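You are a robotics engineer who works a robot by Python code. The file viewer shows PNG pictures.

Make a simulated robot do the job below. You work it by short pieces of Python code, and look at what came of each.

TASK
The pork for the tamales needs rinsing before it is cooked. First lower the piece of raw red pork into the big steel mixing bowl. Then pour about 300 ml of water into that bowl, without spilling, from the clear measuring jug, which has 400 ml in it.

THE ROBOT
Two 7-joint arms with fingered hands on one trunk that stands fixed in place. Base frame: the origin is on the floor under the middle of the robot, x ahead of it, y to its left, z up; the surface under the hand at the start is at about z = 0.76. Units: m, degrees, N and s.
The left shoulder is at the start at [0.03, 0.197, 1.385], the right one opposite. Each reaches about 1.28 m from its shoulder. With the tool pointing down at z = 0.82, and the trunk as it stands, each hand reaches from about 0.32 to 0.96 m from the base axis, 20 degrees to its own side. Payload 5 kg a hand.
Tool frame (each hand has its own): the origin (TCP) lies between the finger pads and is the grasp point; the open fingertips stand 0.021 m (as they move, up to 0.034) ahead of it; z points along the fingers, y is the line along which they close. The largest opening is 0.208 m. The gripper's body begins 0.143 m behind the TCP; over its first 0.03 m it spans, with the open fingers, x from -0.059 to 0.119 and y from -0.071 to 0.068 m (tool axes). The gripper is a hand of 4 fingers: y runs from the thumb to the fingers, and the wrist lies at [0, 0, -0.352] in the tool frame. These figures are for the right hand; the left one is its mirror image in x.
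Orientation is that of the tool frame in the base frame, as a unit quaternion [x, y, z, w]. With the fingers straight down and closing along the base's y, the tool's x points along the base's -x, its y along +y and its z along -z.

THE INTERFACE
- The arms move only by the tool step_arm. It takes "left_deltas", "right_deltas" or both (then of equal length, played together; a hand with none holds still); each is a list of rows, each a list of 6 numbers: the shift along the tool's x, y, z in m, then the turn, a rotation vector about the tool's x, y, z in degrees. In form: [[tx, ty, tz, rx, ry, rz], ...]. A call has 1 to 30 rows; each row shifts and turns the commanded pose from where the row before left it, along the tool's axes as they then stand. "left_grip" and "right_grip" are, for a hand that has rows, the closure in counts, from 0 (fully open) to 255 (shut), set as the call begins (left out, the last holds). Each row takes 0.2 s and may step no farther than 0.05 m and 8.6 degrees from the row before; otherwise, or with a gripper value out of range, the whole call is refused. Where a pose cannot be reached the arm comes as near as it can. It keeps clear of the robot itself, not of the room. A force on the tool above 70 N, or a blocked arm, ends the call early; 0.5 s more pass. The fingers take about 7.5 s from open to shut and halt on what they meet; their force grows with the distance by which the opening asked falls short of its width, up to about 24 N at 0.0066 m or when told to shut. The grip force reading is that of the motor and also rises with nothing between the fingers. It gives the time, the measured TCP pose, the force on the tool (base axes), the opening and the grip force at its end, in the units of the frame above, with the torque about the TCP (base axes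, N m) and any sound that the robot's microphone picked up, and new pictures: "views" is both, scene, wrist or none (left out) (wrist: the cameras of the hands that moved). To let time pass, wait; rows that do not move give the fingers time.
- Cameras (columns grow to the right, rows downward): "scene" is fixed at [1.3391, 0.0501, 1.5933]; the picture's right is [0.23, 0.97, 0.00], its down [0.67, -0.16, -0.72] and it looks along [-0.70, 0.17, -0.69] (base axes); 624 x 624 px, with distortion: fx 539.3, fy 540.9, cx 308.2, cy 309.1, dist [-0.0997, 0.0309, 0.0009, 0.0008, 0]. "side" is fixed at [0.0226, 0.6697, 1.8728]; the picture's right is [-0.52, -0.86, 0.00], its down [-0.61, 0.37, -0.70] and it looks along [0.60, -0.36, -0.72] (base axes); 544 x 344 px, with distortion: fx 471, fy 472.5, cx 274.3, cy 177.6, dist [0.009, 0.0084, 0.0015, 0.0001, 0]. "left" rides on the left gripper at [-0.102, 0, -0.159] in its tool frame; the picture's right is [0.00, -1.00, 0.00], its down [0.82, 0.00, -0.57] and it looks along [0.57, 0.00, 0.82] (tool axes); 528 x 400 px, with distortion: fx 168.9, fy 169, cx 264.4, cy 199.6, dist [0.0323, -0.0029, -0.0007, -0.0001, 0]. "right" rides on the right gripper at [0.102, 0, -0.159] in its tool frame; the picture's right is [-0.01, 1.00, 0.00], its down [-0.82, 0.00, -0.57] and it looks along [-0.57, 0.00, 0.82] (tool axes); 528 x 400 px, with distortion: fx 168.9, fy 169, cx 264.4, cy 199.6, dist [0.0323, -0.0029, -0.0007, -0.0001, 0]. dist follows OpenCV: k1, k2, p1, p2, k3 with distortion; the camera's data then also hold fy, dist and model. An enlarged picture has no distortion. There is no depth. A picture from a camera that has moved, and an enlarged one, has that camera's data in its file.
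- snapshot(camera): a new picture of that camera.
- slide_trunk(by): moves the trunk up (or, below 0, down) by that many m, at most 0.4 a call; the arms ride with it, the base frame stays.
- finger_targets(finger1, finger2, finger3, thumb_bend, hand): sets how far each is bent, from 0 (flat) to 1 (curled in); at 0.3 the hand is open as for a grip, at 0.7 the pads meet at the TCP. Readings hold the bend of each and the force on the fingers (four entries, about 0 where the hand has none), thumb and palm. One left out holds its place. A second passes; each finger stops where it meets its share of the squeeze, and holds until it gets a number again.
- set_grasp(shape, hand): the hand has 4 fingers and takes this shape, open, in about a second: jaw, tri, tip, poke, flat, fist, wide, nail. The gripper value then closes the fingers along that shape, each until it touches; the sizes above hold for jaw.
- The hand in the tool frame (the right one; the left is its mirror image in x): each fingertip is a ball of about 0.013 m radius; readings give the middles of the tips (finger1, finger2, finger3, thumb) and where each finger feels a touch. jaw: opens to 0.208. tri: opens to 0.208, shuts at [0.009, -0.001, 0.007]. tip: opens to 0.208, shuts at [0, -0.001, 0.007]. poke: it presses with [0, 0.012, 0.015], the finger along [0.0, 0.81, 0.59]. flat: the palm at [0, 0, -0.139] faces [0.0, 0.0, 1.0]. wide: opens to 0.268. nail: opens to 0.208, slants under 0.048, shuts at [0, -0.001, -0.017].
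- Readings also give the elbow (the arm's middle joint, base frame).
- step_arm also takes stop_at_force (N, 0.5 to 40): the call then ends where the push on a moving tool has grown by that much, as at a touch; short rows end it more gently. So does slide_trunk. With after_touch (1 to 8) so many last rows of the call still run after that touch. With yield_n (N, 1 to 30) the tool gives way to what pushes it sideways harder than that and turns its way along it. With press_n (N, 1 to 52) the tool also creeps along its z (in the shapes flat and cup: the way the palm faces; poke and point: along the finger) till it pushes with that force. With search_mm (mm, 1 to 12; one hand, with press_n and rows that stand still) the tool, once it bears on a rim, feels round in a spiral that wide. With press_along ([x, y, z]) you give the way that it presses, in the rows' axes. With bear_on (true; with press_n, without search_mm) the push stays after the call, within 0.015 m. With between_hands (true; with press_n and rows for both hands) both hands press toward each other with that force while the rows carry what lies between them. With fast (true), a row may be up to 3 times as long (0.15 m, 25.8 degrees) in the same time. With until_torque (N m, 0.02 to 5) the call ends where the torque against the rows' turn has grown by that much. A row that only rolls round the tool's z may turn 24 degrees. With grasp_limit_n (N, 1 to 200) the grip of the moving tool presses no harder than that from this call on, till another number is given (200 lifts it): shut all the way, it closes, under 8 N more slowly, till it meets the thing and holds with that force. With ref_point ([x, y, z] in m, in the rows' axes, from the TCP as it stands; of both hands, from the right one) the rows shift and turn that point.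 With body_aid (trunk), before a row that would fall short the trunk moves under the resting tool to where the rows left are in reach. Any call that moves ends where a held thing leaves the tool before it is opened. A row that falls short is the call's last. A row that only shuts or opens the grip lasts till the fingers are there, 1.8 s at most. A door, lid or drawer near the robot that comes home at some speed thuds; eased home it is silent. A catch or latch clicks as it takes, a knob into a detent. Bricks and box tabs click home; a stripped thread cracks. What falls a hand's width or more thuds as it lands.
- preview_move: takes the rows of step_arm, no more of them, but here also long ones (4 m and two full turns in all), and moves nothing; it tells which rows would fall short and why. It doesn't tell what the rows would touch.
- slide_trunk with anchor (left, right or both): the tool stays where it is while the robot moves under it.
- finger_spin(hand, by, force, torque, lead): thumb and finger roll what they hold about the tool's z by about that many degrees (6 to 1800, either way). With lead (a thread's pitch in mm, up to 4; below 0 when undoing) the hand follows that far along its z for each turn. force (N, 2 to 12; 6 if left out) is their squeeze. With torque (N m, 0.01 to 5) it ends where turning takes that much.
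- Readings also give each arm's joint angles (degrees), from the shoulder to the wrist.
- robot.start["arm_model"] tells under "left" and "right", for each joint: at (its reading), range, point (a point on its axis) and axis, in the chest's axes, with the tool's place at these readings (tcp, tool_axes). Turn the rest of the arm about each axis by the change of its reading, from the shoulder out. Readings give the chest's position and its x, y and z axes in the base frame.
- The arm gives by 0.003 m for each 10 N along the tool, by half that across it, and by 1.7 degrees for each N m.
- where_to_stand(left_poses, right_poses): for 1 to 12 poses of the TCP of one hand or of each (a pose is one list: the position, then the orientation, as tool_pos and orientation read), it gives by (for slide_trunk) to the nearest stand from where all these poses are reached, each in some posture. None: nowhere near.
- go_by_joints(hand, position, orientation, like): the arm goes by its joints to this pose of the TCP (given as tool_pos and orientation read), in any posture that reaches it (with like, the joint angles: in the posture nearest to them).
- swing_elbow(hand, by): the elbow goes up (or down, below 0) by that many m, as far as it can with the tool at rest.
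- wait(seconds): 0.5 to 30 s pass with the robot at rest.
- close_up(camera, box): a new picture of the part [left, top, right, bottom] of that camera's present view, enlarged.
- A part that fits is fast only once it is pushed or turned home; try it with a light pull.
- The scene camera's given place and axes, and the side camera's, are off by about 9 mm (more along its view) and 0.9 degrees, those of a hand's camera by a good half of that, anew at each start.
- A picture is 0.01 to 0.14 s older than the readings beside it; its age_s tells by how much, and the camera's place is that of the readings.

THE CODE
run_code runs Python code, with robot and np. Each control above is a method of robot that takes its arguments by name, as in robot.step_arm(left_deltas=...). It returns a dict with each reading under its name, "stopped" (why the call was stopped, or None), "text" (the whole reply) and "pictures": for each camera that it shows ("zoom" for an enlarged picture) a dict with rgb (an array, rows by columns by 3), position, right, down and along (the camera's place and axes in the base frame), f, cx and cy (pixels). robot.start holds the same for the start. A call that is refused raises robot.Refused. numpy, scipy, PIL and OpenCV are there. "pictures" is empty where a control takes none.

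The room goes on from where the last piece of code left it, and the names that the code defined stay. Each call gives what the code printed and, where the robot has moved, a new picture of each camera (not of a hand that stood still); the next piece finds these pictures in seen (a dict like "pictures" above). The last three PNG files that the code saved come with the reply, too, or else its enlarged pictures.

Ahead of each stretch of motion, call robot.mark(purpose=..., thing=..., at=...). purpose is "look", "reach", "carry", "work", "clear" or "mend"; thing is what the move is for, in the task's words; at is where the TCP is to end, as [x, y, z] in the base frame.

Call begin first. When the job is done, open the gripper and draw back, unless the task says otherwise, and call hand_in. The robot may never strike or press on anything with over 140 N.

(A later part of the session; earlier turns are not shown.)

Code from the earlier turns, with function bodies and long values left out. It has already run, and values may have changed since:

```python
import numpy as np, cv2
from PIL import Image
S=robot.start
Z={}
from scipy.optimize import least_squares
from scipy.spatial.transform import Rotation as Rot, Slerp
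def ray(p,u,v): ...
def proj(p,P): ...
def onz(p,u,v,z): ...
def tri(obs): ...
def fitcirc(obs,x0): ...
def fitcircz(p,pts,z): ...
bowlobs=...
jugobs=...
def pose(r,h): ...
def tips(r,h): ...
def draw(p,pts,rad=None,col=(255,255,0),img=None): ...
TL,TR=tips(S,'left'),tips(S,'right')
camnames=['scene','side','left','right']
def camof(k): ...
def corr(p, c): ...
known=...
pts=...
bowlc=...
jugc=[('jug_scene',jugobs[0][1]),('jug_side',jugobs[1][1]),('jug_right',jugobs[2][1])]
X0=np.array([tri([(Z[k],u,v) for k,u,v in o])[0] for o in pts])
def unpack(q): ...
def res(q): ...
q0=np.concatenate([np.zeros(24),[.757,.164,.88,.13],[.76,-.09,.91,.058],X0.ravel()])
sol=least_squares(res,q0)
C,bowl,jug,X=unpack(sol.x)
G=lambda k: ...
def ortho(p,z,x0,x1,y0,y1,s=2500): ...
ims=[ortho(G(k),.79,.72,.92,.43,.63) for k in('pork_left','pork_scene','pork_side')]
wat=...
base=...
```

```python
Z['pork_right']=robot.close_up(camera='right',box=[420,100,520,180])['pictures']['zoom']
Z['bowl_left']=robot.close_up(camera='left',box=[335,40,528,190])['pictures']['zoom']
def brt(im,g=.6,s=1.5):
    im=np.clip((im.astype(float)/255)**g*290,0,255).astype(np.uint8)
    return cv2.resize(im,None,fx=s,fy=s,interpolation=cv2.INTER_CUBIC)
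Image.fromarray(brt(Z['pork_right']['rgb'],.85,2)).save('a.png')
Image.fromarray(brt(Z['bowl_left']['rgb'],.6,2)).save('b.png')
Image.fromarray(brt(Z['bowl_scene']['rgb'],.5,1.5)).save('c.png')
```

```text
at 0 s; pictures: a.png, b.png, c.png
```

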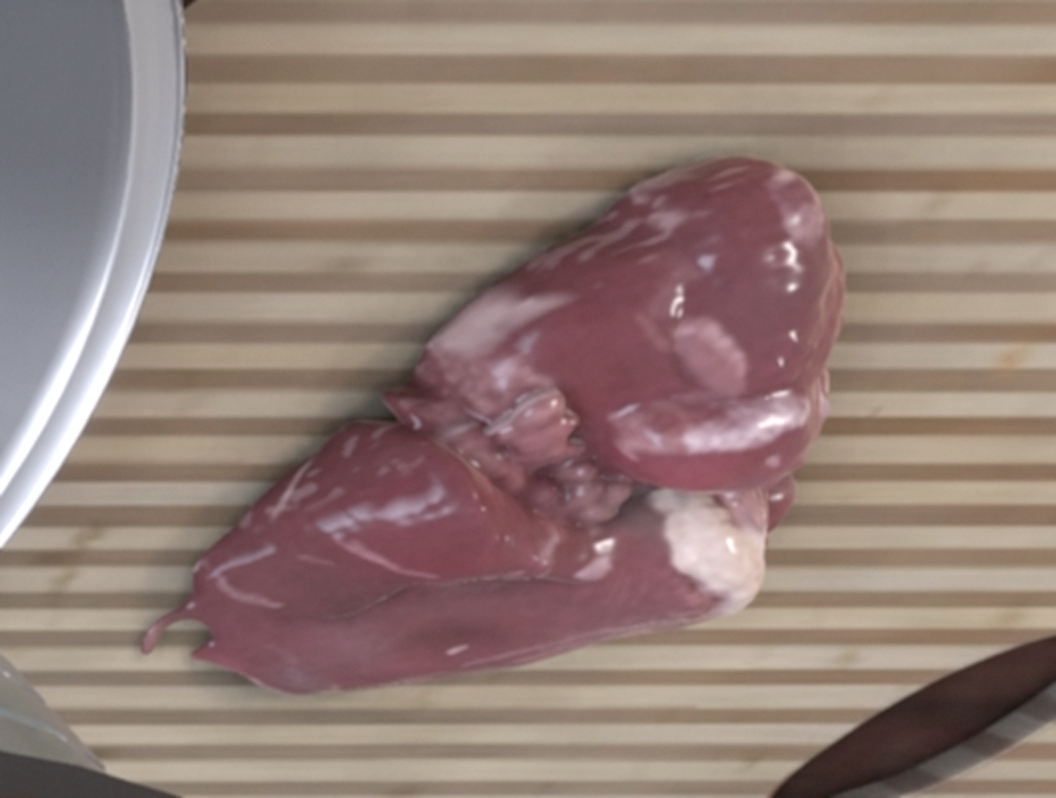

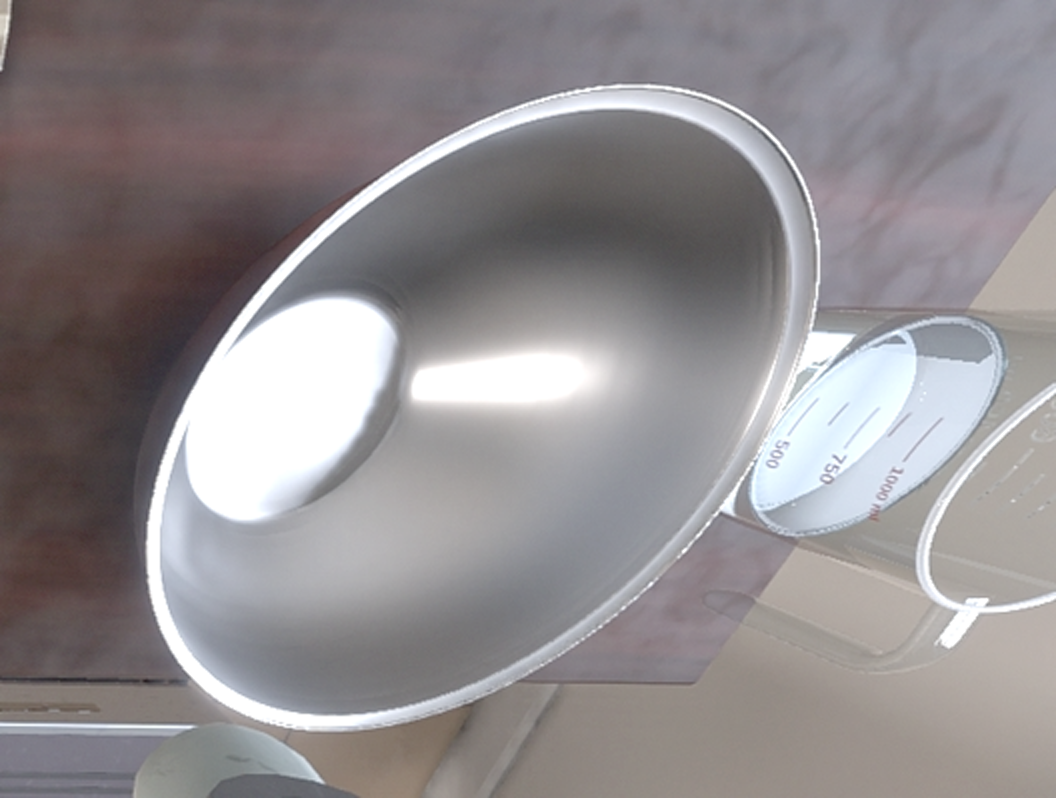

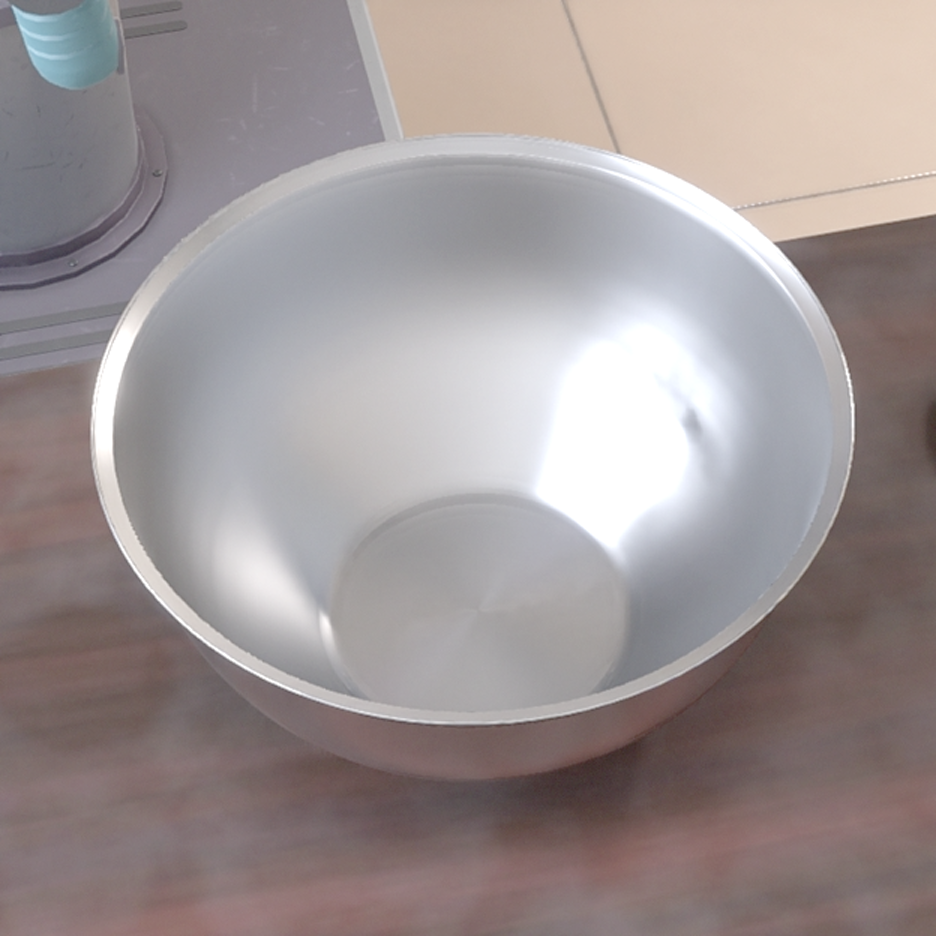

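```python
sil=[(G('bowl_scene'),np.array([(210,665),(250,705),(300,738),(380,771),(470,781),(560,770),(640,738),(700,697),(745,650)])/1.5),
(G('bowl_left'),np.array([(135,490),(150,410),(190,335),(250,268),(320,212)])/2)]
for z in np.arange(.765,.89,.01):
    print(round(z,3),[round(min(np.hypot(*(onz(p,u,v,z)[:2]-bowl[:2])) for u,v in ps),4) for p,ps in sil])
print(fitcircz(G('bowl_scene'),np.array([(330,620),(480,500),(627,610),(370,535),(590,535),(600,685),(355,685)])/1.5,.765))
# pork hull
ks=['pork_left','pork_scene','pork_side','pork_right']
from scipy import ndimage as ni
M={}
for k in ks:
    lab=cv2.cvtColor(cv2.GaussianBlur(Z[k]['rgb'],(5,5),0),cv2.COLOR_RGB2LAB).astype(float)
    m=(lab[...,1]-128)>0.75*(lab[...,2]-128)+1
    m=ni.binary_opening(m,iterations=2);l,n=ni.label(m);h,w=m.shape
    cnt=np.bincount(l[h//3:2*h//3,w//3:2*w//3].ravel());cnt[0]=0
    m=ni.binary_fill_holes(ni.binary_closing(l==cnt.argmax(),iterations=10));M[k]=m
# align right view on the tail / white dot
print(proj(G('pork_right'),X[:4])*2)
Image.fromarray(np.hstack([cv2.resize((Z[k]['rgb']*(0.4+0.6*M[k][...,None])).astype(np.uint8),(400,300)) for k in ks])).save('a.png')
off={k:np.zeros(2) for k in ks}
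off['pork_right']=(np.array([(149,648),(196,656),(595,571)])/2-proj(G('pork_right'),X[[0,1,3]])).mean(0)
xs=np.arange(.90,.72,-.001);ys=np.arange(.62,.44,-.001);XX,YY=np.meshgrid(xs,ys,indexing='ij')
zs=np.arange(.772,.835,.001);cost=[];ins=[]
for z in zs:
    P=np.stack([XX.ravel(),YY.ravel(),np.full(XX.size,z)],1);I=[];i_=np.ones(XX.shape,bool)
    for k in ks:
        uv=(proj(G(k),P)+off[k]).astype(np.float32);u=uv[:,0].reshape(XX.shape);v=uv[:,1].reshape(XX.shape)
        i_&=cv2.remap(ni.binary_dilation(M[k],iterations=2).astype(np.uint8),u,v,cv2.INTER_NEAREST)>0
    ins.append(i_)
ins=np.array(ins);H=np.where(ins.any(0),zs[len(zs)-1-ins[::-1].argmax(0)],np.nan)
print('     ',' '.join('%3d'%round(y*1000) for y in ys[::10]))
for i in range(0,len(xs),10): print('%.3f'%xs[i],' '.join('  .' if np.isnan(h) else '%3d'%round(h*1000) for h in H[i,::10]))
```

```text
0.765 [np.float64(0.0721), np.float64(0.0804)]
0.775 [np.float64(0.0784), np.float64(0.0855)]
0.785 [np.float64(0.0847), np.float64(0.0906)]
0.795 [np.float64(0.091), np.float64(0.0957)]
0.805 [np.float64(0.0973), np.float64(0.1003)]
0.815 [np.float64(0.1036), np.float64(0.1048)]
0.825 [np.float64(0.1092), np.float64(0.1092)]
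0.835 [np.float64(0.1132), np.float64(0.1128)]
0.845 [np.float64(0.1166), np.float64(0.1166)]
0.855 [np.float64(0.1203), np.float64(0.1205)]
0.865 [np.float64(0.1244), np.float64(0.1246)]
0.875 [np.float64(0.1286), np.float64(0.1289)]
0.885 [np.float64(0.1332), np.float64(0.1333)]
(array([0.7611, 0.1657, 0.055 ]), np.float64(0.0007939355044528441))
[[151.4611 650.8795]
 [197.3923 655.7037]
 [774.0088 500.3207]
 [598.6153 570.3171]]
      620 610 600 590 580 570 560 550 540 530 520 510 500 490 480 470 460 450
0.900   .   .   .   .   .   .   .   .   .   .   .   .   .   .   .   .   .   .
0.890   .   .   .   .   .   .   .   .   .   .   .   .   .   .   .   .   .   .
0.880   .   .   .   .   .   .   .   . 786 787 790 791 789 783   .   .   .   .
0.870   .   .   .   .   . 786 791 796 799 801 803 804 801 794 789   .   .   .
0.860   .   .   . 785 789 800 802 806 811 815 817 817 812 806 801 785 795   .
0.850   .   .   . 799 800 812 816 819 822 825 828 829 824 819 813 797 807   .
0.840   .   . 797 804 813 820 826 830 834 834 834 834 834 830 825 810 807   .
0.830   . 785 792 801 809 817 826 834 834 834 834 834 834 834 833 825 781   .
0.820   . 784 792 797 802 811 822 829 834 834 834 834 834 834 834 834   .   .
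0.810   .   .   .   . 796 808 822 830 834 834 834 834 834 834 834 798   .   .
0.800   .   .   .   . 793 809 818 825 834 834 834 834 834 834 834   .   .   .
0.790   .   .   .   . 797 808 816 823 831 834 834 834 834 834 784   .   .   .
0.780   .   .   .   .   . 800 810 819 827 834 834 834 834 834   .   .   .   .
0.770   .   .   .   .   . 795 805 813 821 829 834 834 834 815   .   .   .   .
0.760   .   .   .   .   . 784 799 808 816 823 830 834 816   .   .   .   .   .
0.750   .   .   .   .   .   . 789 799 809 815 821 817   .   .   .   .   .   .
0.740   .   .   .   .   .   .   .   . 798 807 806   .   .   .   .   .   .   .
0.730   .   .   .   .   .   .   .   .   . 786   .   .   .   .   .   .   .   .
0.720   .   .   .   .   .   .   .   .   .   .   .   .   .   .   .   .   .   .
at 0 s; pictures: a.png
```

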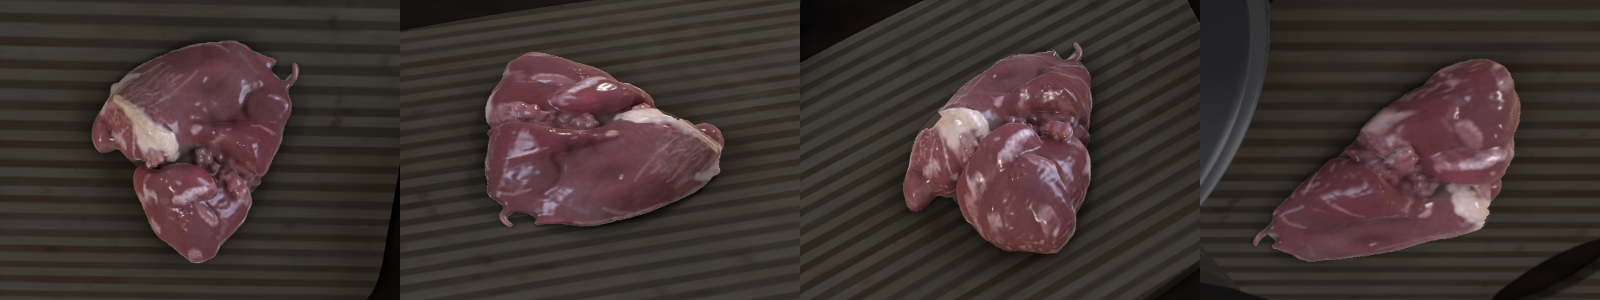

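```python
DOWN=Rot.from_quat([0,1,0,0])
def Rz(a): return Rot.from_euler('z',a,degrees=True)
def Ry(a): return Rot.from_euler('y',a,degrees=True)
cmd={h:pose(S,h) for h in('left','right')}
def rows_of(start,poses):
    p,R=start;rows=[]
    for q,Q in poses:
        rows.append([float(x) for x in list(R.inv().apply(q-p))+list(np.degrees((R.inv()*Q).as_rotvec()))]);p,R=q,Q
    return rows
def ease(n,a=.25):
    t=(np.arange(n)+.5)/n;v=np.minimum(1,np.minimum(t,1-t)/a);v=np.sin(v*np.pi/2);s=np.cumsum(v);return s/s[-1]
def bez(ctrl,s):
    P=np.array(ctrl,float)
    while len(P)>1: P=P[:-1]*(1-s)+P[1:]*s
    return P[0]
def path(start,ctrl,Rend,n,a=.25,rs=(0,1)):
    p,R=start;ct=[p]+list(ctrl);T=np.linspace(0,1,400);PP=np.array([bez(ct,t) for t in T])
    L=np.r_[0,np.cumsum(np.linalg.norm(np.diff(PP,axis=0),axis=1))]+T*1e-9;L/=L[-1]
    rv=(Rend*R.inv()).as_rotvec()
    return [(bez(ct,np.interp(s,L,T)),Rot.from_rotvec(rv*np.clip((s-rs[0])/(rs[1]-rs[0]),0,1))*R) for s in ease(n,a)]
def chk(rows):
    r=np.array(rows);return len(r),np.linalg.norm(r[:,:3],axis=1).max(),np.linalg.norm(r[:,3:],axis=1).max()
def show(r,h):
    print('t',r['t'],'stopped',r['stopped'])
    for k in r:
        if k.startswith(h+'_') or k not in('stopped','text','t','pictures','chest axes') and not k.startswith(('left_','right_')): print(' ',k,r[k])
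def go(h,poses,grip=None,quiet=False,**kw):
    rows=rows_of(cmd[h],poses);a={h+'_deltas':rows}
    if grip is not None:a[h+'_grip']=int(grip)
    r=robot.step_arm(**a,**kw)
    cmd[h]=poses[-1] if not r['stopped'] else pose(r,h)
    if not quiet:
        show(r,h);p,R=pose(r,h);print('  err',p-poses[-1][0],np.degrees((R*poses[-1][1].inv()).as_rotvec()))
    return r
RL=Rz(-22)*DOWN
P1=path(cmd['left'],[[.8155,.541,1.0],[.8155,.541,.875]],RL,12)
print(chk(rows_of(cmd['left'],P1)))
print(robot.preview_move(left_deltas=rows_of(cmd['left'],P1+[(np.array(p),RL) for p in([.8155,.541,.808],[.8,.5,.98],[.76,.17,.98],[.76,.17,.83])]))['text'])
def RJ(yaw,pitch): return Rz(yaw)*Ry(pitch-90)*DOWN
print(RJ(0,20).as_matrix())
PR=[(np.array([.66,-.1,.93]),RJ(3.5,30)),(np.array([.75,-.094,.85]),RJ(3.5,20)),(np.array([.72,-.08,.9]),RJ(10,20)),(np.array([.62,.02,.9]),RJ(45,20)),(np.array([.63,.04,.97]),RJ(45,70)),(np.array([.67,.08,1.0]),RJ(45,95))]
print(robot.preview_move(right_deltas=rows_of(cmd['right'],PR))['text'])
```

```text
(12, np.float64(0.02930301178216471), np.float64(2.2304593754638855))
every row is in reach
left fingertips at the last pose, as now bent (base frame): [[0.838, 0.264, 0.824], [0.804, 0.278, 0.824], [0.769, 0.292, 0.824], [0.715, 0.058, 0.826]]
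[[-0.342   0.      0.9397]
 [ 0.      1.      0.    ]
 [-0.9397  0.     -0.342 ]]
every row is in reach
right fingertips at the last pose, as now bent (base frame): [[0.56, 0.136, 0.996], [0.586, 0.162, 0.993], [0.612, 0.188, 0.99], [0.752, -0.004, 0.996]]
at 0 s; pictures: scene, side
```

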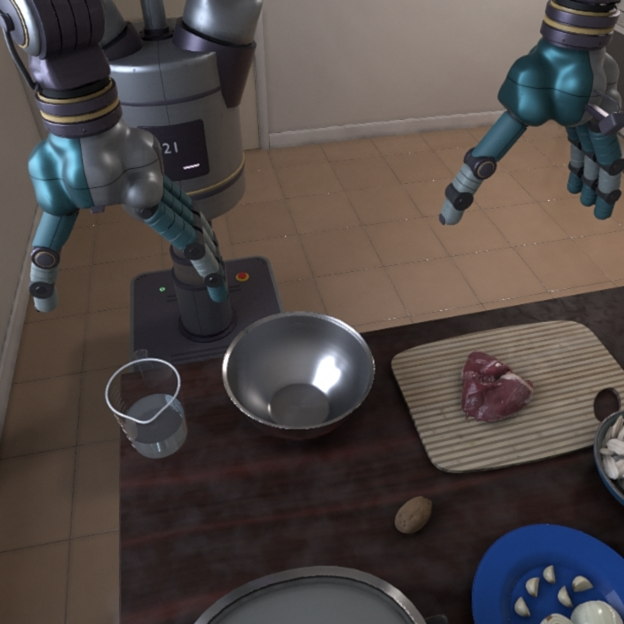

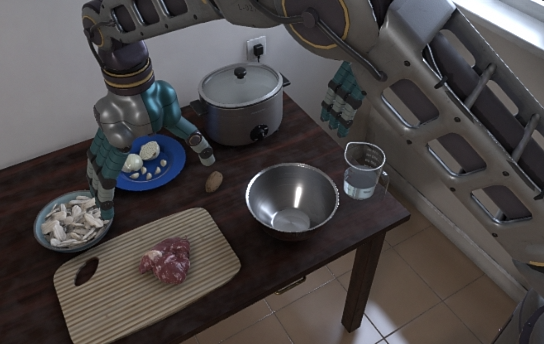

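```python
RG=RJ(3.7,20)
JAX=np.array([.7645,-.0935,.838])
GR=JAX-RG.apply([0,0,.018])
PRE=GR-RG.apply([0,0,.085])
PL=path(cmd['left'],[[.8155,.541,1.0],[.8155,.541,.875]],RL,16)
PRr=path(cmd['right'],[[.655,-.099,.98],PRE],RG,16,rs=(0,.95))
rl,rr=rows_of(cmd['left'],PL),rows_of(cmd['right'],PRr)
print(chk(rl),chk(rr),PRE)
pv=robot.preview_move(left_deltas=rl,right_deltas=rr)['text'];print(pv)
if pv.startswith('every row'):
    robot.mark(purpose='reach',thing='raw red pork (left hand), measuring jug (right hand)',at=[.8155,.541,.875])
    r=robot.step_arm(left_deltas=rl,right_deltas=rr,left_grip=55,right_grip=60)
    if not r['stopped']: cmd['left']=PL[-1];cmd['right']=PRr[-1]
    print(r['text'])
```

```text
(16, np.float64(0.022020814798228074), np.float64(1.676129281945191)) (16, np.float64(0.01955969443321823), np.float64(5.620819760107838)) [ 0.6679 -0.0997  0.8732]
every row is in reach
left fingertips at the last pose, as now bent (base frame): [[0.894, 0.635, 0.87], [0.86, 0.649, 0.87], [0.825, 0.663, 0.87], [0.771, 0.43, 0.871]]
right fingertips at the last pose, as now bent (base frame): [[0.655, 0.016, 0.837], [0.667, 0.017, 0.872], [0.68, 0.018, 0.907], [0.68, -0.218, 0.872]]
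t: 5.6
left_tool_pos: [0.815, 0.5394, 0.8782]
left_orientation: [0.189, 0.982, 0.001, 0.0]
left_contact_force: [0.8, 0.2, 0.0]
left_wrist_torque: [0.02, -0.01, 0.02]
left_width: 0.1625
left_grasp_force: 0.0
left_shape: jaw
left_bend: [0.39, 0.39, 0.39, 0.39]
left_finger forces: [0.0, 0.0, 0.1, 0.1, 0.0, 0.0]
left_fingertips: [[-0.0365, 0.0934, 0.0095], [0.0007, 0.0938, 0.0084], [0.0367, 0.0946, 0.0085], [0.0001, -0.0971, 0.0065]]
left_joint angles: [20.3, 66.8, -12.0, 52.5, -9.3, 52.6, 48.9]
left_elbow: [0.4546, 0.4044, 1.4703]
right_tool_pos: [0.6665, -0.0994, 0.8743]
right_orientation: [-0.024, 0.82, 0.018, 0.571]
right_contact_force: [0.3, 0.5, 0.5]
right_wrist_torque: [0.02, 0.01, 0.03]
right_width: 0.1574
right_grasp_force: 0.0
right_shape: jaw
right_bend: [0.39, 0.39, 0.39, 0.4]
right_finger forces: [0.0, 0.0, 0.0, 0.0, 0.1, 0.0]
right_fingertips: [[0.0373, 0.0921, 0.0078], [0.0001, 0.0915, 0.0084], [-0.0366, 0.093, 0.008], [0.0006, -0.0939, 0.0058]]
right_joint angles: [-35.1, 96.5, -31.9, 125.9, 21.4, -91.3, -62.7]
right_elbow: [0.4311, 0.0708, 1.3856]
left joints allow a turn about the tool's z of: [240.0, -140.0]
right joints allow a turn about the tool's z of: [360.0, -140.0]
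trunk travel left (down, up): [-0.237, 0.253]
chest position: [0.0067, 0.0024, 1.3832]
chest axes: [[1.0, 0.0, -0.0043], [0.0, 1.0, -0.0019], [0.0043, 0.0019, 1.0]]
at 6 s; pictures: scene, right, left, side
```

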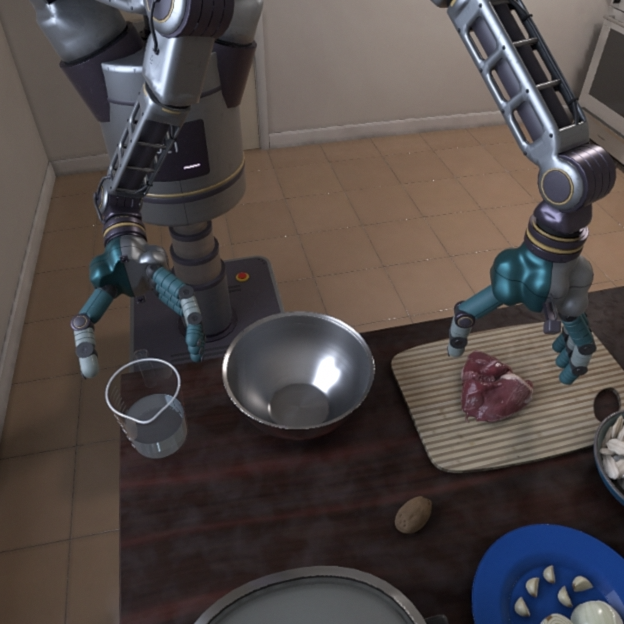

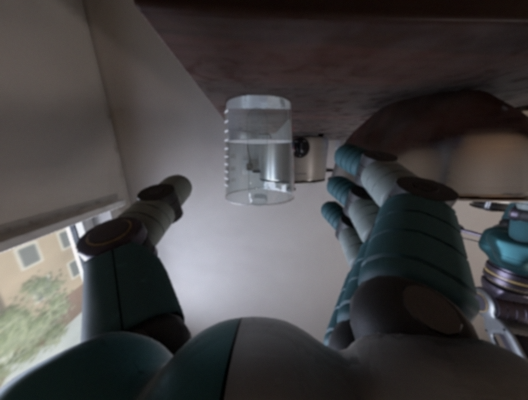

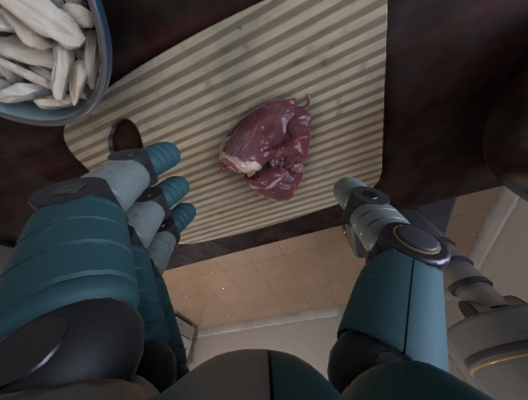

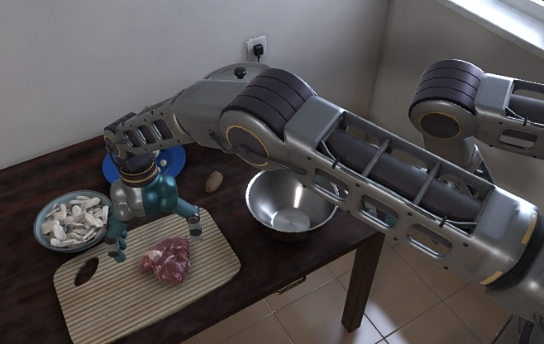

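```python
R1=r
Z['pork2_left']=robot.close_up(camera='left',box=[180,80,350,210])['pictures']['zoom']
Z['jug2_right']=robot.close_up(camera='right',box=[175,85,345,215])['pictures']['zoom']
Z['bowl2_right']=robot.close_up(camera='right',box=[328,70,528,220])['pictures']['zoom']
for k,n in(('pork2_left','a'),('jug2_right','b'),('bowl2_right','c')):
    Image.fromarray(brt(Z[k]['rgb'],.8 if n!='c' else .55,2)).save(n+'.png')
print(proj(G('pork2_left'),X[:5])*2)
print(robot.preview_move(left_deltas=rows_of(cmd['left'],[(np.array(p),RL) for p in([.8155,.541,.797],[.8,.5,.96],[.76,.17,.96],[.76,.17,.82])]))['text'])
```

```text
[[782.2324  90.8931]
 [710.8592 112.9851]
 [267.1996 546.2148]
 [528.0846 454.3393]
 [580.1739 633.7253]]
every row is in reach
left fingertips at the last pose, as now bent (base frame): [[0.83, 0.243, 0.813], [0.795, 0.257, 0.814], [0.761, 0.271, 0.814], [0.724, 0.08, 0.815]]
at 6 s; pictures: scene, side, a.png, b.png, c.png
```

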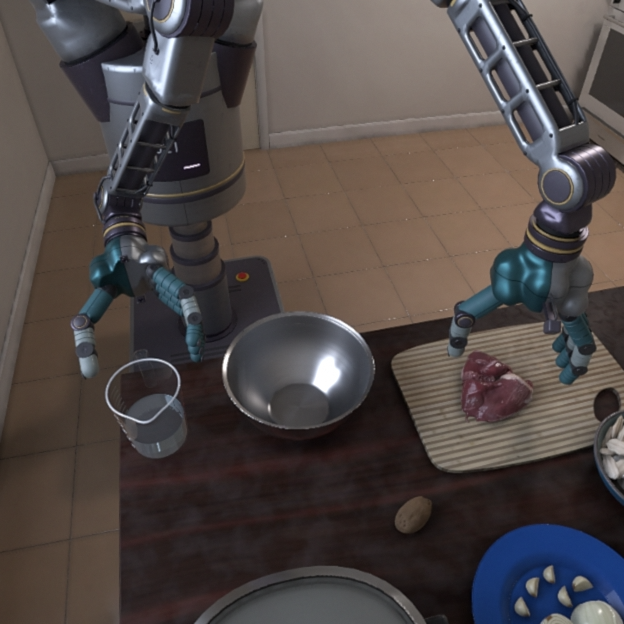

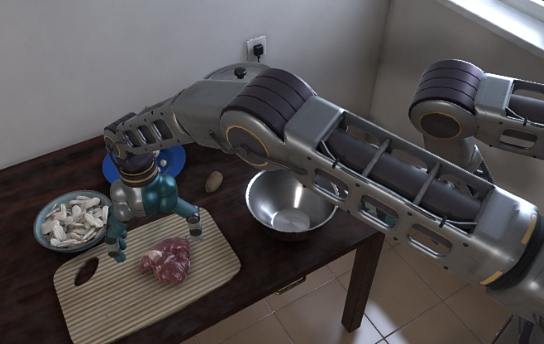

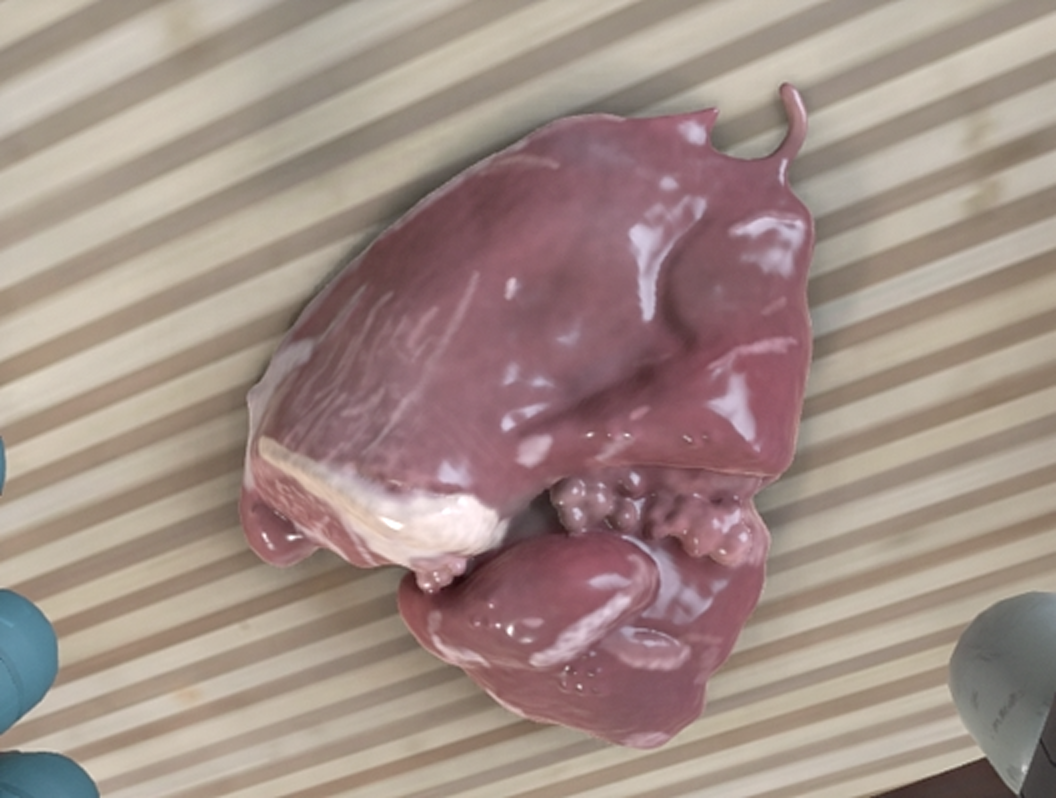

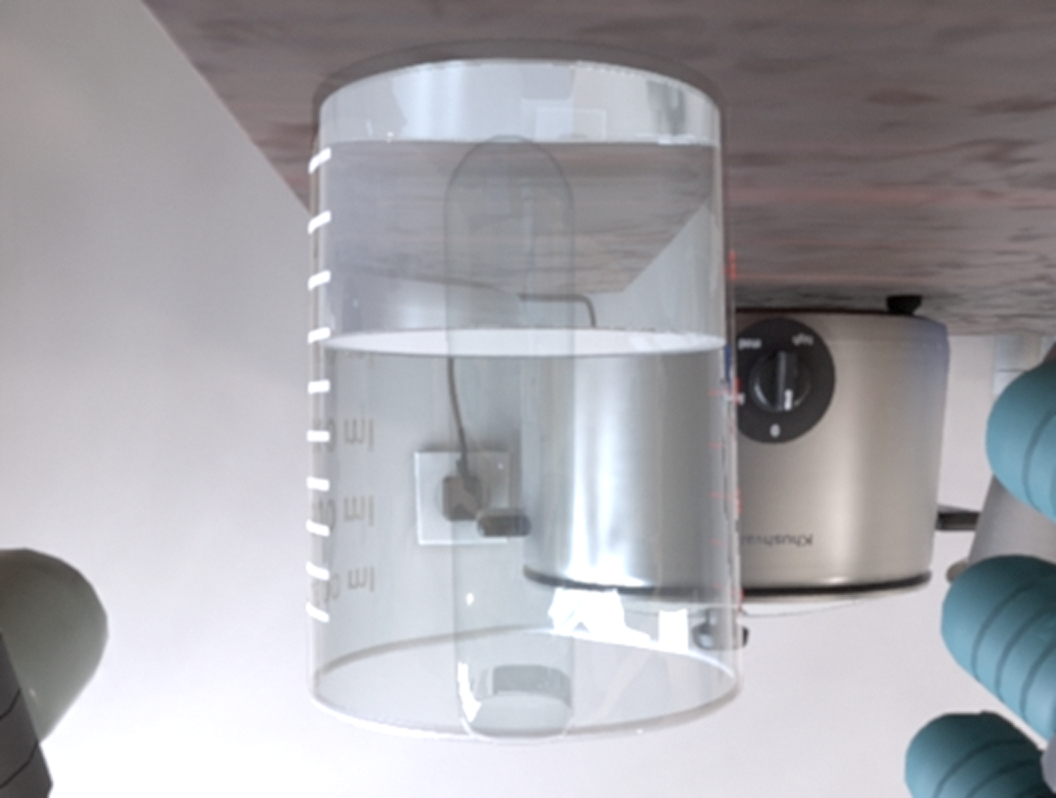

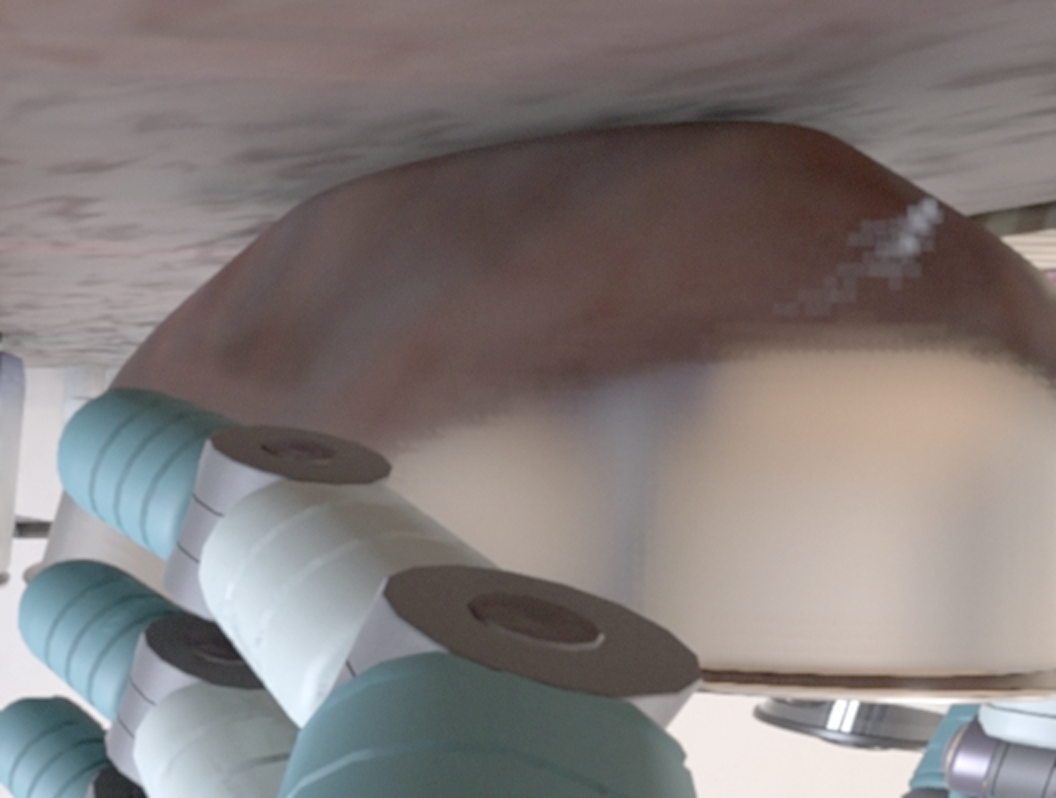

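```python
def T(*o):
    P,e=tri([(G(k),u,v) for k,u,v in o]);return P,e.max().round(4)
print('stain1',T(('pork2_left',982/2,130/2),('pork_left',446,135),('pork_scene',52,437)))
print('stain2',T(('pork2_left',988/2,193/2),('pork_left',446,163),('pork_scene',35,407)))
print('stain3',T(('pork2_left',181/2,697/2),('pork_left',60,253),('pork_scene',541,187),('pork_side',90,326)))
print('edge left',T(('pork2_left',248/2,395/2),('pork_left',147,113),('pork_scene',499,357)))
print('fat end',T(('pork2_left',268/2,447/2),('pork_left',153,130),('pork_scene',494,313)))
print('spot',T(('pork2_left',511/2,288/2),('pork_left',271,106),('pork_scene',345,368),('pork_right',458/2,650/2)))
print('right corner',T(('pork2_left',785/2,475/2),('pork_left',347,232),('pork_right',354/2,424/2)))
print('right far',T(('pork2_left',812/2,218/2),('pork_left',384,140),('pork_right',197/2,568/2)))
g=G('bowl2_right')
for u,v in [(330,187),(270,228),(200,287),(150,338),(112,387),(62,500),(45,558),(830,135),(900,177),(980,225),(1050,283)]:
    o,d=ray(g,u/2,v/2);t=((bowl[:2]-o[:2])@d[:2])/(d[:2]@d[:2]);P=o+t*d;print('bowl r,z',np.hypot(*(P[:2]-bowl[:2])).round(4),P[2].round(4))
g=G('jug2_right')
for n,u,v in [('base',312,100),('base',727,105),('ibase',320,115),('ibase',720,120),('wat',325,339),('wat',727,344),('out',309,339),('out',735,344),('rim',311,688),('rim',743,685)]+[('m%d'%(i+1),320,v) for i,v in enumerate([158,221,279,334,387,436,484,528,572,614])]:
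    o,d=ray(g,u/2,v/2);t=((jug[:2]-o[:2])@d[:2])/(d[:2]@d[:2]);P=o+t*d;print(n,P,np.hypot(*(P[:2]-jug[:2])).round(4))
gp=np.array([.8155,.541,.797])
im=None
for w in(.094,.076):
    im=draw(G('pork2_left'),gp+RL.apply([[-.037,w,.008],[0,w,.008],[.037,w,.008],[0,-w-.002,.006]]),.013,img=im)
Image.fromarray(im).save('a.png')
```

```text
stain1 (array([0.8501, 0.4186, 0.7759]), np.float64(0.0013))
stain2 (array([0.8365, 0.4177, 0.7756]), np.float64(0.0007))
stain3 (array([0.7851, 0.6569, 0.7737]), np.float64(0.0014))
edge left (array([0.8582, 0.593 , 0.7795]), np.float64(0.0012))
fat end (array([0.8504, 0.5881, 0.7986]), np.float64(0.0015))
spot (array([0.8619, 0.5221, 0.8004]), np.float64(0.0007))
right corner (array([0.7981, 0.4741, 0.7816]), np.float64(0.0055))
right far (array([0.8465, 0.4555, 0.7751]), np.float64(0.0006))
bowl r,z 0.0453 0.7574
bowl r,z 0.0604 0.7682
bowl r,z 0.0788 0.7855
bowl r,z 0.0924 0.8016
bowl r,z 0.1029 0.8179
bowl r,z 0.1158 0.8579
bowl r,z 0.1197 0.8795
bowl r,z 0.0614 0.763
bowl r,z 0.0747 0.7755
bowl r,z 0.0889 0.7889
bowl r,z 0.1013 0.8032
base [ 0.7579 -0.1428  0.7613] 0.0504
base [ 0.7534 -0.0429  0.7623] 0.0511
ibase [ 0.7584 -0.1412  0.7644] 0.0487
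ibase [ 0.754  -0.0444  0.7655] 0.0496
wat [ 0.7578 -0.1431  0.8156] 0.0507
wat [ 0.7526 -0.0411  0.8173] 0.0531
out [ 0.7565 -0.1469  0.8156] 0.0547
out [ 0.7518 -0.0392  0.8174] 0.0551
rim [ 0.7546 -0.1521  0.9057] 0.0601
rim [ 0.7494 -0.0341  0.9065] 0.0606
m1 [ 0.7582 -0.1418  0.7738] 0.0493
m2 [ 0.7579 -0.1426  0.788 ] 0.0502
m3 [ 0.7577 -0.1435  0.8014] 0.0511
m4 [ 0.7574 -0.1443  0.8144] 0.0519
m5 [ 0.7572 -0.145   0.8272] 0.0527
m6 [ 0.7569 -0.1458  0.8393] 0.0535
m7 [ 0.7567 -0.1465  0.8515] 0.0543
m8 [ 0.7564 -0.1472  0.8628] 0.055
m9 [ 0.7562 -0.1479  0.8744] 0.0557
m10 [ 0.7559 -0.1486  0.8856] 0.0564
at 6 s; pictures: a.png
```

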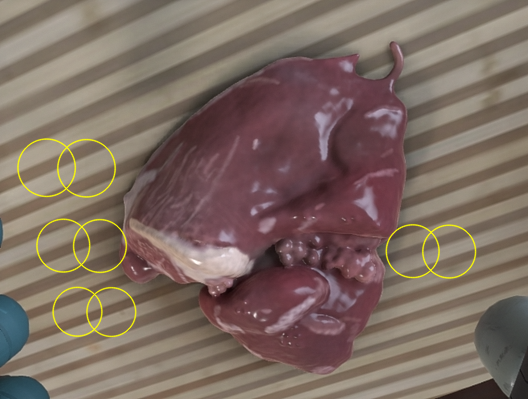

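```python
cmd['left']=pose(R1,'left')
robot.mark(purpose='reach',thing='raw red pork',at=[.8155,.541,.798])
r=go('left',path(cmd['left'],[[.8155,.541,.798]],RL,7,a=.4))
if not r['stopped'] and abs(r['left_contact_force'][2])<3 and r['left_tool_pos'][2]<.8005:
    r=go('left',[cmd['left']]*16,grip=255)
```

```text
t 7.3 stopped None
  left_tool_pos [0.8152, 0.5423, 0.7964]
  left_orientation [0.195, 0.981, -0.002, 0.0]
  left_contact_force [0.2, -0.5, -0.4]
  left_wrist_torque [0.02, -0.03, 0.01]
  left_width 0.1625
  left_grasp_force 0.0
  left_shape jaw
  left_bend [0.39, 0.39, 0.39, 0.39]
  left_finger forces [0.0, 0.0, 0.0, 0.0, 0.0, 0.0]
  left_fingertips [[-0.0365, 0.0934, 0.0095], [0.0007, 0.0938, 0.0084], [0.0367, 0.0946, 0.0085], [0.0001, -0.0971, 0.0065]]
  left_joint angles [23.1, 75.3, -11.5, 44.8, -8.7, 51.6, 47.2]
  left_elbow [0.4615, 0.4084, 1.3938]
  left joints allow a turn about the tool's z of [230.0, -140.0]
  trunk travel left (down, up) [-0.237, 0.253]
  chest position [0.007, 0.0027, 1.3832]
  err [-0.0003  0.0013 -0.0016] [-0.2249  0.0437 -0.4851]
t 15.6 stopped None
  left_tool_pos [0.8155, 0.5423, 0.7974]
  left_orientation [0.194, 0.981, -0.001, 0.002]
  left_contact_force [0.3, 0.5, 1.7]
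  left_mean force [0.07, 0.53, 0.77]
  left_wrist_torque [0.03, -0.04, 0.02]
  left_width 0.0689
  left_grasp_force 24.0
  left_shape jaw
  left_bend [0.6, 0.54, 0.68, 0.52]
  left_finger forces [0.1, 0.1, 0.1, 0.0, 0.1, 0.0]
  left_fingertips [[-0.0367, 0.0387, 0.0077], [-0.0005, 0.0538, 0.0081], [0.0369, 0.0192, 0.0087], [0.0005, -0.0607, 0.0048]]
  left_joint angles [23.0, 75.1, -11.5, 45.1, -8.7, 51.4, 47.3]
  left_elbow [0.4599, 0.4053, 1.3932]
  left joints allow a turn about the tool's z of [230.0, -140.0]
  trunk travel left (down, up) [-0.237, 0.253]
  chest position [0.0069, 0.0026, 1.3832]
  err [ 0.      0.0013 -0.0006] [-0.1562 -0.2031 -0.3727]
at 16 s; pictures: scene, left, side
```

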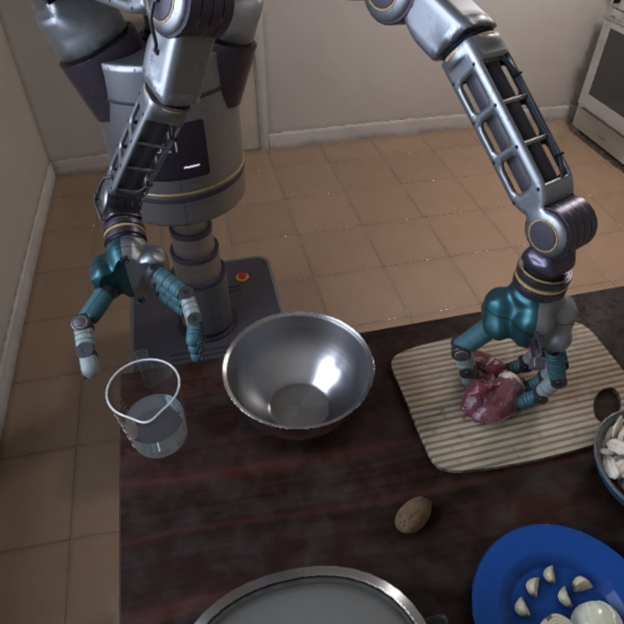

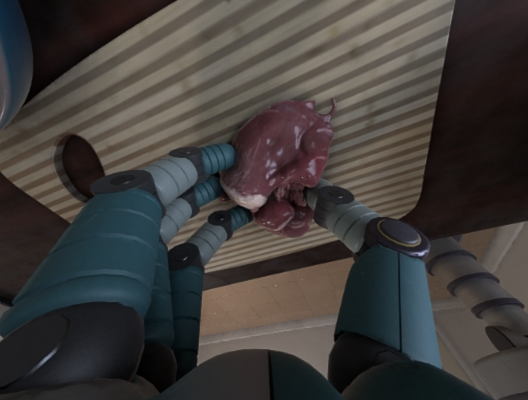

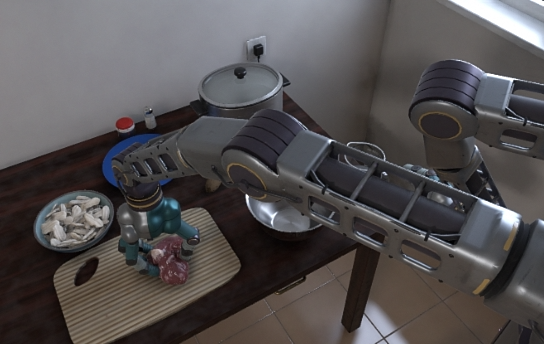

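```python
R2=r
print(r['text'])
Z['pork3_left']=robot.close_up(camera='left',box=[170,90,380,250])['pictures']['zoom']
Z['pork3_scene']=robot.close_up(camera='scene',box=[435,310,575,450])['pictures']['zoom']
Z['pork3_side']=robot.close_up(camera='side',box=[110,220,220,295])['pictures']['zoom']
```

```text
t: 15.6
left_tool_pos: [0.8155, 0.5423, 0.7974]
left_orientation: [0.194, 0.981, -0.001, 0.002]
left_contact_force: [0.3, 0.5, 1.7]
left_mean force: [0.07, 0.53, 0.77]
left_wrist_torque: [0.03, -0.04, 0.02]
left_width: 0.0689
left_grasp_force: 24.0
left_shape: jaw
left_bend: [0.6, 0.54, 0.68, 0.52]
left_finger forces: [0.1, 0.1, 0.1, 0.0, 0.1, 0.0]
left_fingertips: [[-0.0367, 0.0387, 0.0077], [-0.0005, 0.0538, 0.0081], [0.0369, 0.0192, 0.0087], [0.0005, -0.0607, 0.0048]]
left_joint angles: [23.0, 75.1, -11.5, 45.1, -8.7, 51.4, 47.3]
left_elbow: [0.4599, 0.4053, 1.3932]
right_tool_pos: [0.6665, -0.0993, 0.874]
right_orientation: [-0.026, 0.819, 0.02, 0.572]
right_contact_force: [0.5, 0.9, -0.4]
right_mean force: [-0.1, -0.02, -0.13]
right_wrist_torque: [-0.03, -0.01, -0.01]
right_width: 0.1574
right_grasp_force: 0.1
right_shape: jaw
right_bend: [0.39, 0.39, 0.39, 0.4]
right_finger forces: [0.0, 0.0, 0.0, 0.1, 0.1, 0.0]
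right_fingertips: [[0.0373, 0.0921, 0.0078], [0.0001, 0.0915, 0.0084], [-0.0366, 0.093, 0.008], [0.0006, -0.0939, 0.0058]]
right_joint angles: [-35.1, 96.5, -31.9, 125.9, 21.4, -91.3, -62.7]
right_elbow: [0.4311, 0.0708, 1.3856]
left joints allow a turn about the tool's z of: [230.0, -140.0]
trunk travel left (down, up): [-0.237, 0.253]
chest position: [0.0069, 0.0026, 1.3832]
chest axes: [[1.0, 0.0, -0.0044], [0.0, 1.0, -0.0021], [0.0044, 0.0021, 1.0]]
at 16 s; pictures: 030_zoom.png, 031_zoom.png, 032_zoom.png
```

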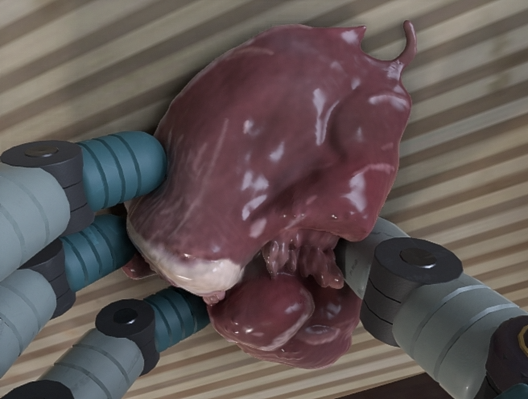

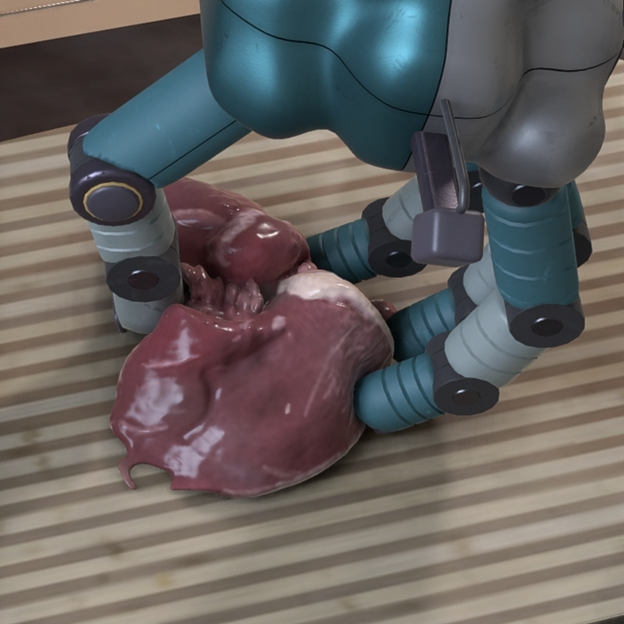

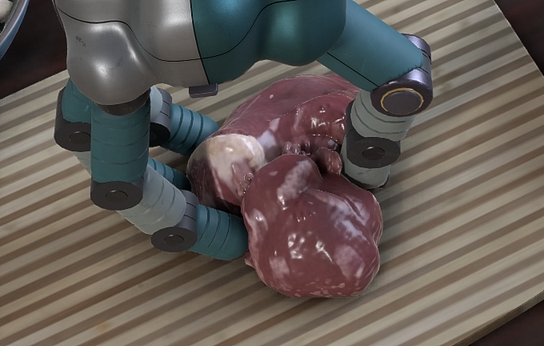

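```python
robot.mark(purpose='carry',thing='raw red pork',at=[.762,.175,.82])
r=go('left',path(cmd['left'],[[.8155,.541,.85]],RL,6,a=.4)+[(np.array([.8155,.541,.85]),RL)]*2)
Z['pork4_left']=robot.close_up(camera='left',box=[170,90,380,250])['pictures']['zoom']
Z['pork4_scene']=robot.close_up(camera='scene',box=[435,290,585,440])['pictures']['zoom']
Z['pork4_side']=robot.close_up(camera='side',box=[105,205,225,290])['pictures']['zoom']
R3=r
```

```text
t 18.0 stopped stopped in row 8 (left hand): the held thing left the tool; the commanded pose is now the measured one
  left_tool_pos [0.8171, 0.5415, 0.8494]
  left_orientation [0.194, 0.981, -0.001, 0.002]
  left_contact_force [0.7, -0.7, -1.1]
  left_mean force [-0.23, -0.23, -1.73]
  left_wrist_torque [0.0, 0.06, -0.02]
  left_width 0.0331
  left_grasp_force 0.0
  left_shape jaw
  left_bend [0.67, 0.61, 0.73, 0.61]
  left_finger forces [0.0, 0.1, 0.0, 0.1, 0.0, 0.0]
  left_fingertips [[-0.037, 0.0213, 0.0069], [0.0006, 0.0367, 0.0082], [0.037, 0.0023, 0.0073], [0.0, -0.0343, 0.0035]]
  left_joint angles [21.4, 69.8, -11.9, 49.7, -8.6, 52.4, 47.6]
  left_elbow [0.4567, 0.4041, 1.4436]
  left joints allow a turn about the tool's z of [240.0, -140.0]
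  trunk travel left (down, up) [-0.237, 0.253]
  chest position [0.0071, 0.0026, 1.3832]
  stopped in row 8 (left hand) the held thing left the tool; the commanded pose is now the measured one
  err [ 0.0016  0.0005 -0.0006] [-0.1562 -0.2031 -0.3727]
at 19 s; pictures: scene, left, side, 034_zoom.png, 035_zoom.png, 036_zoom.png
```

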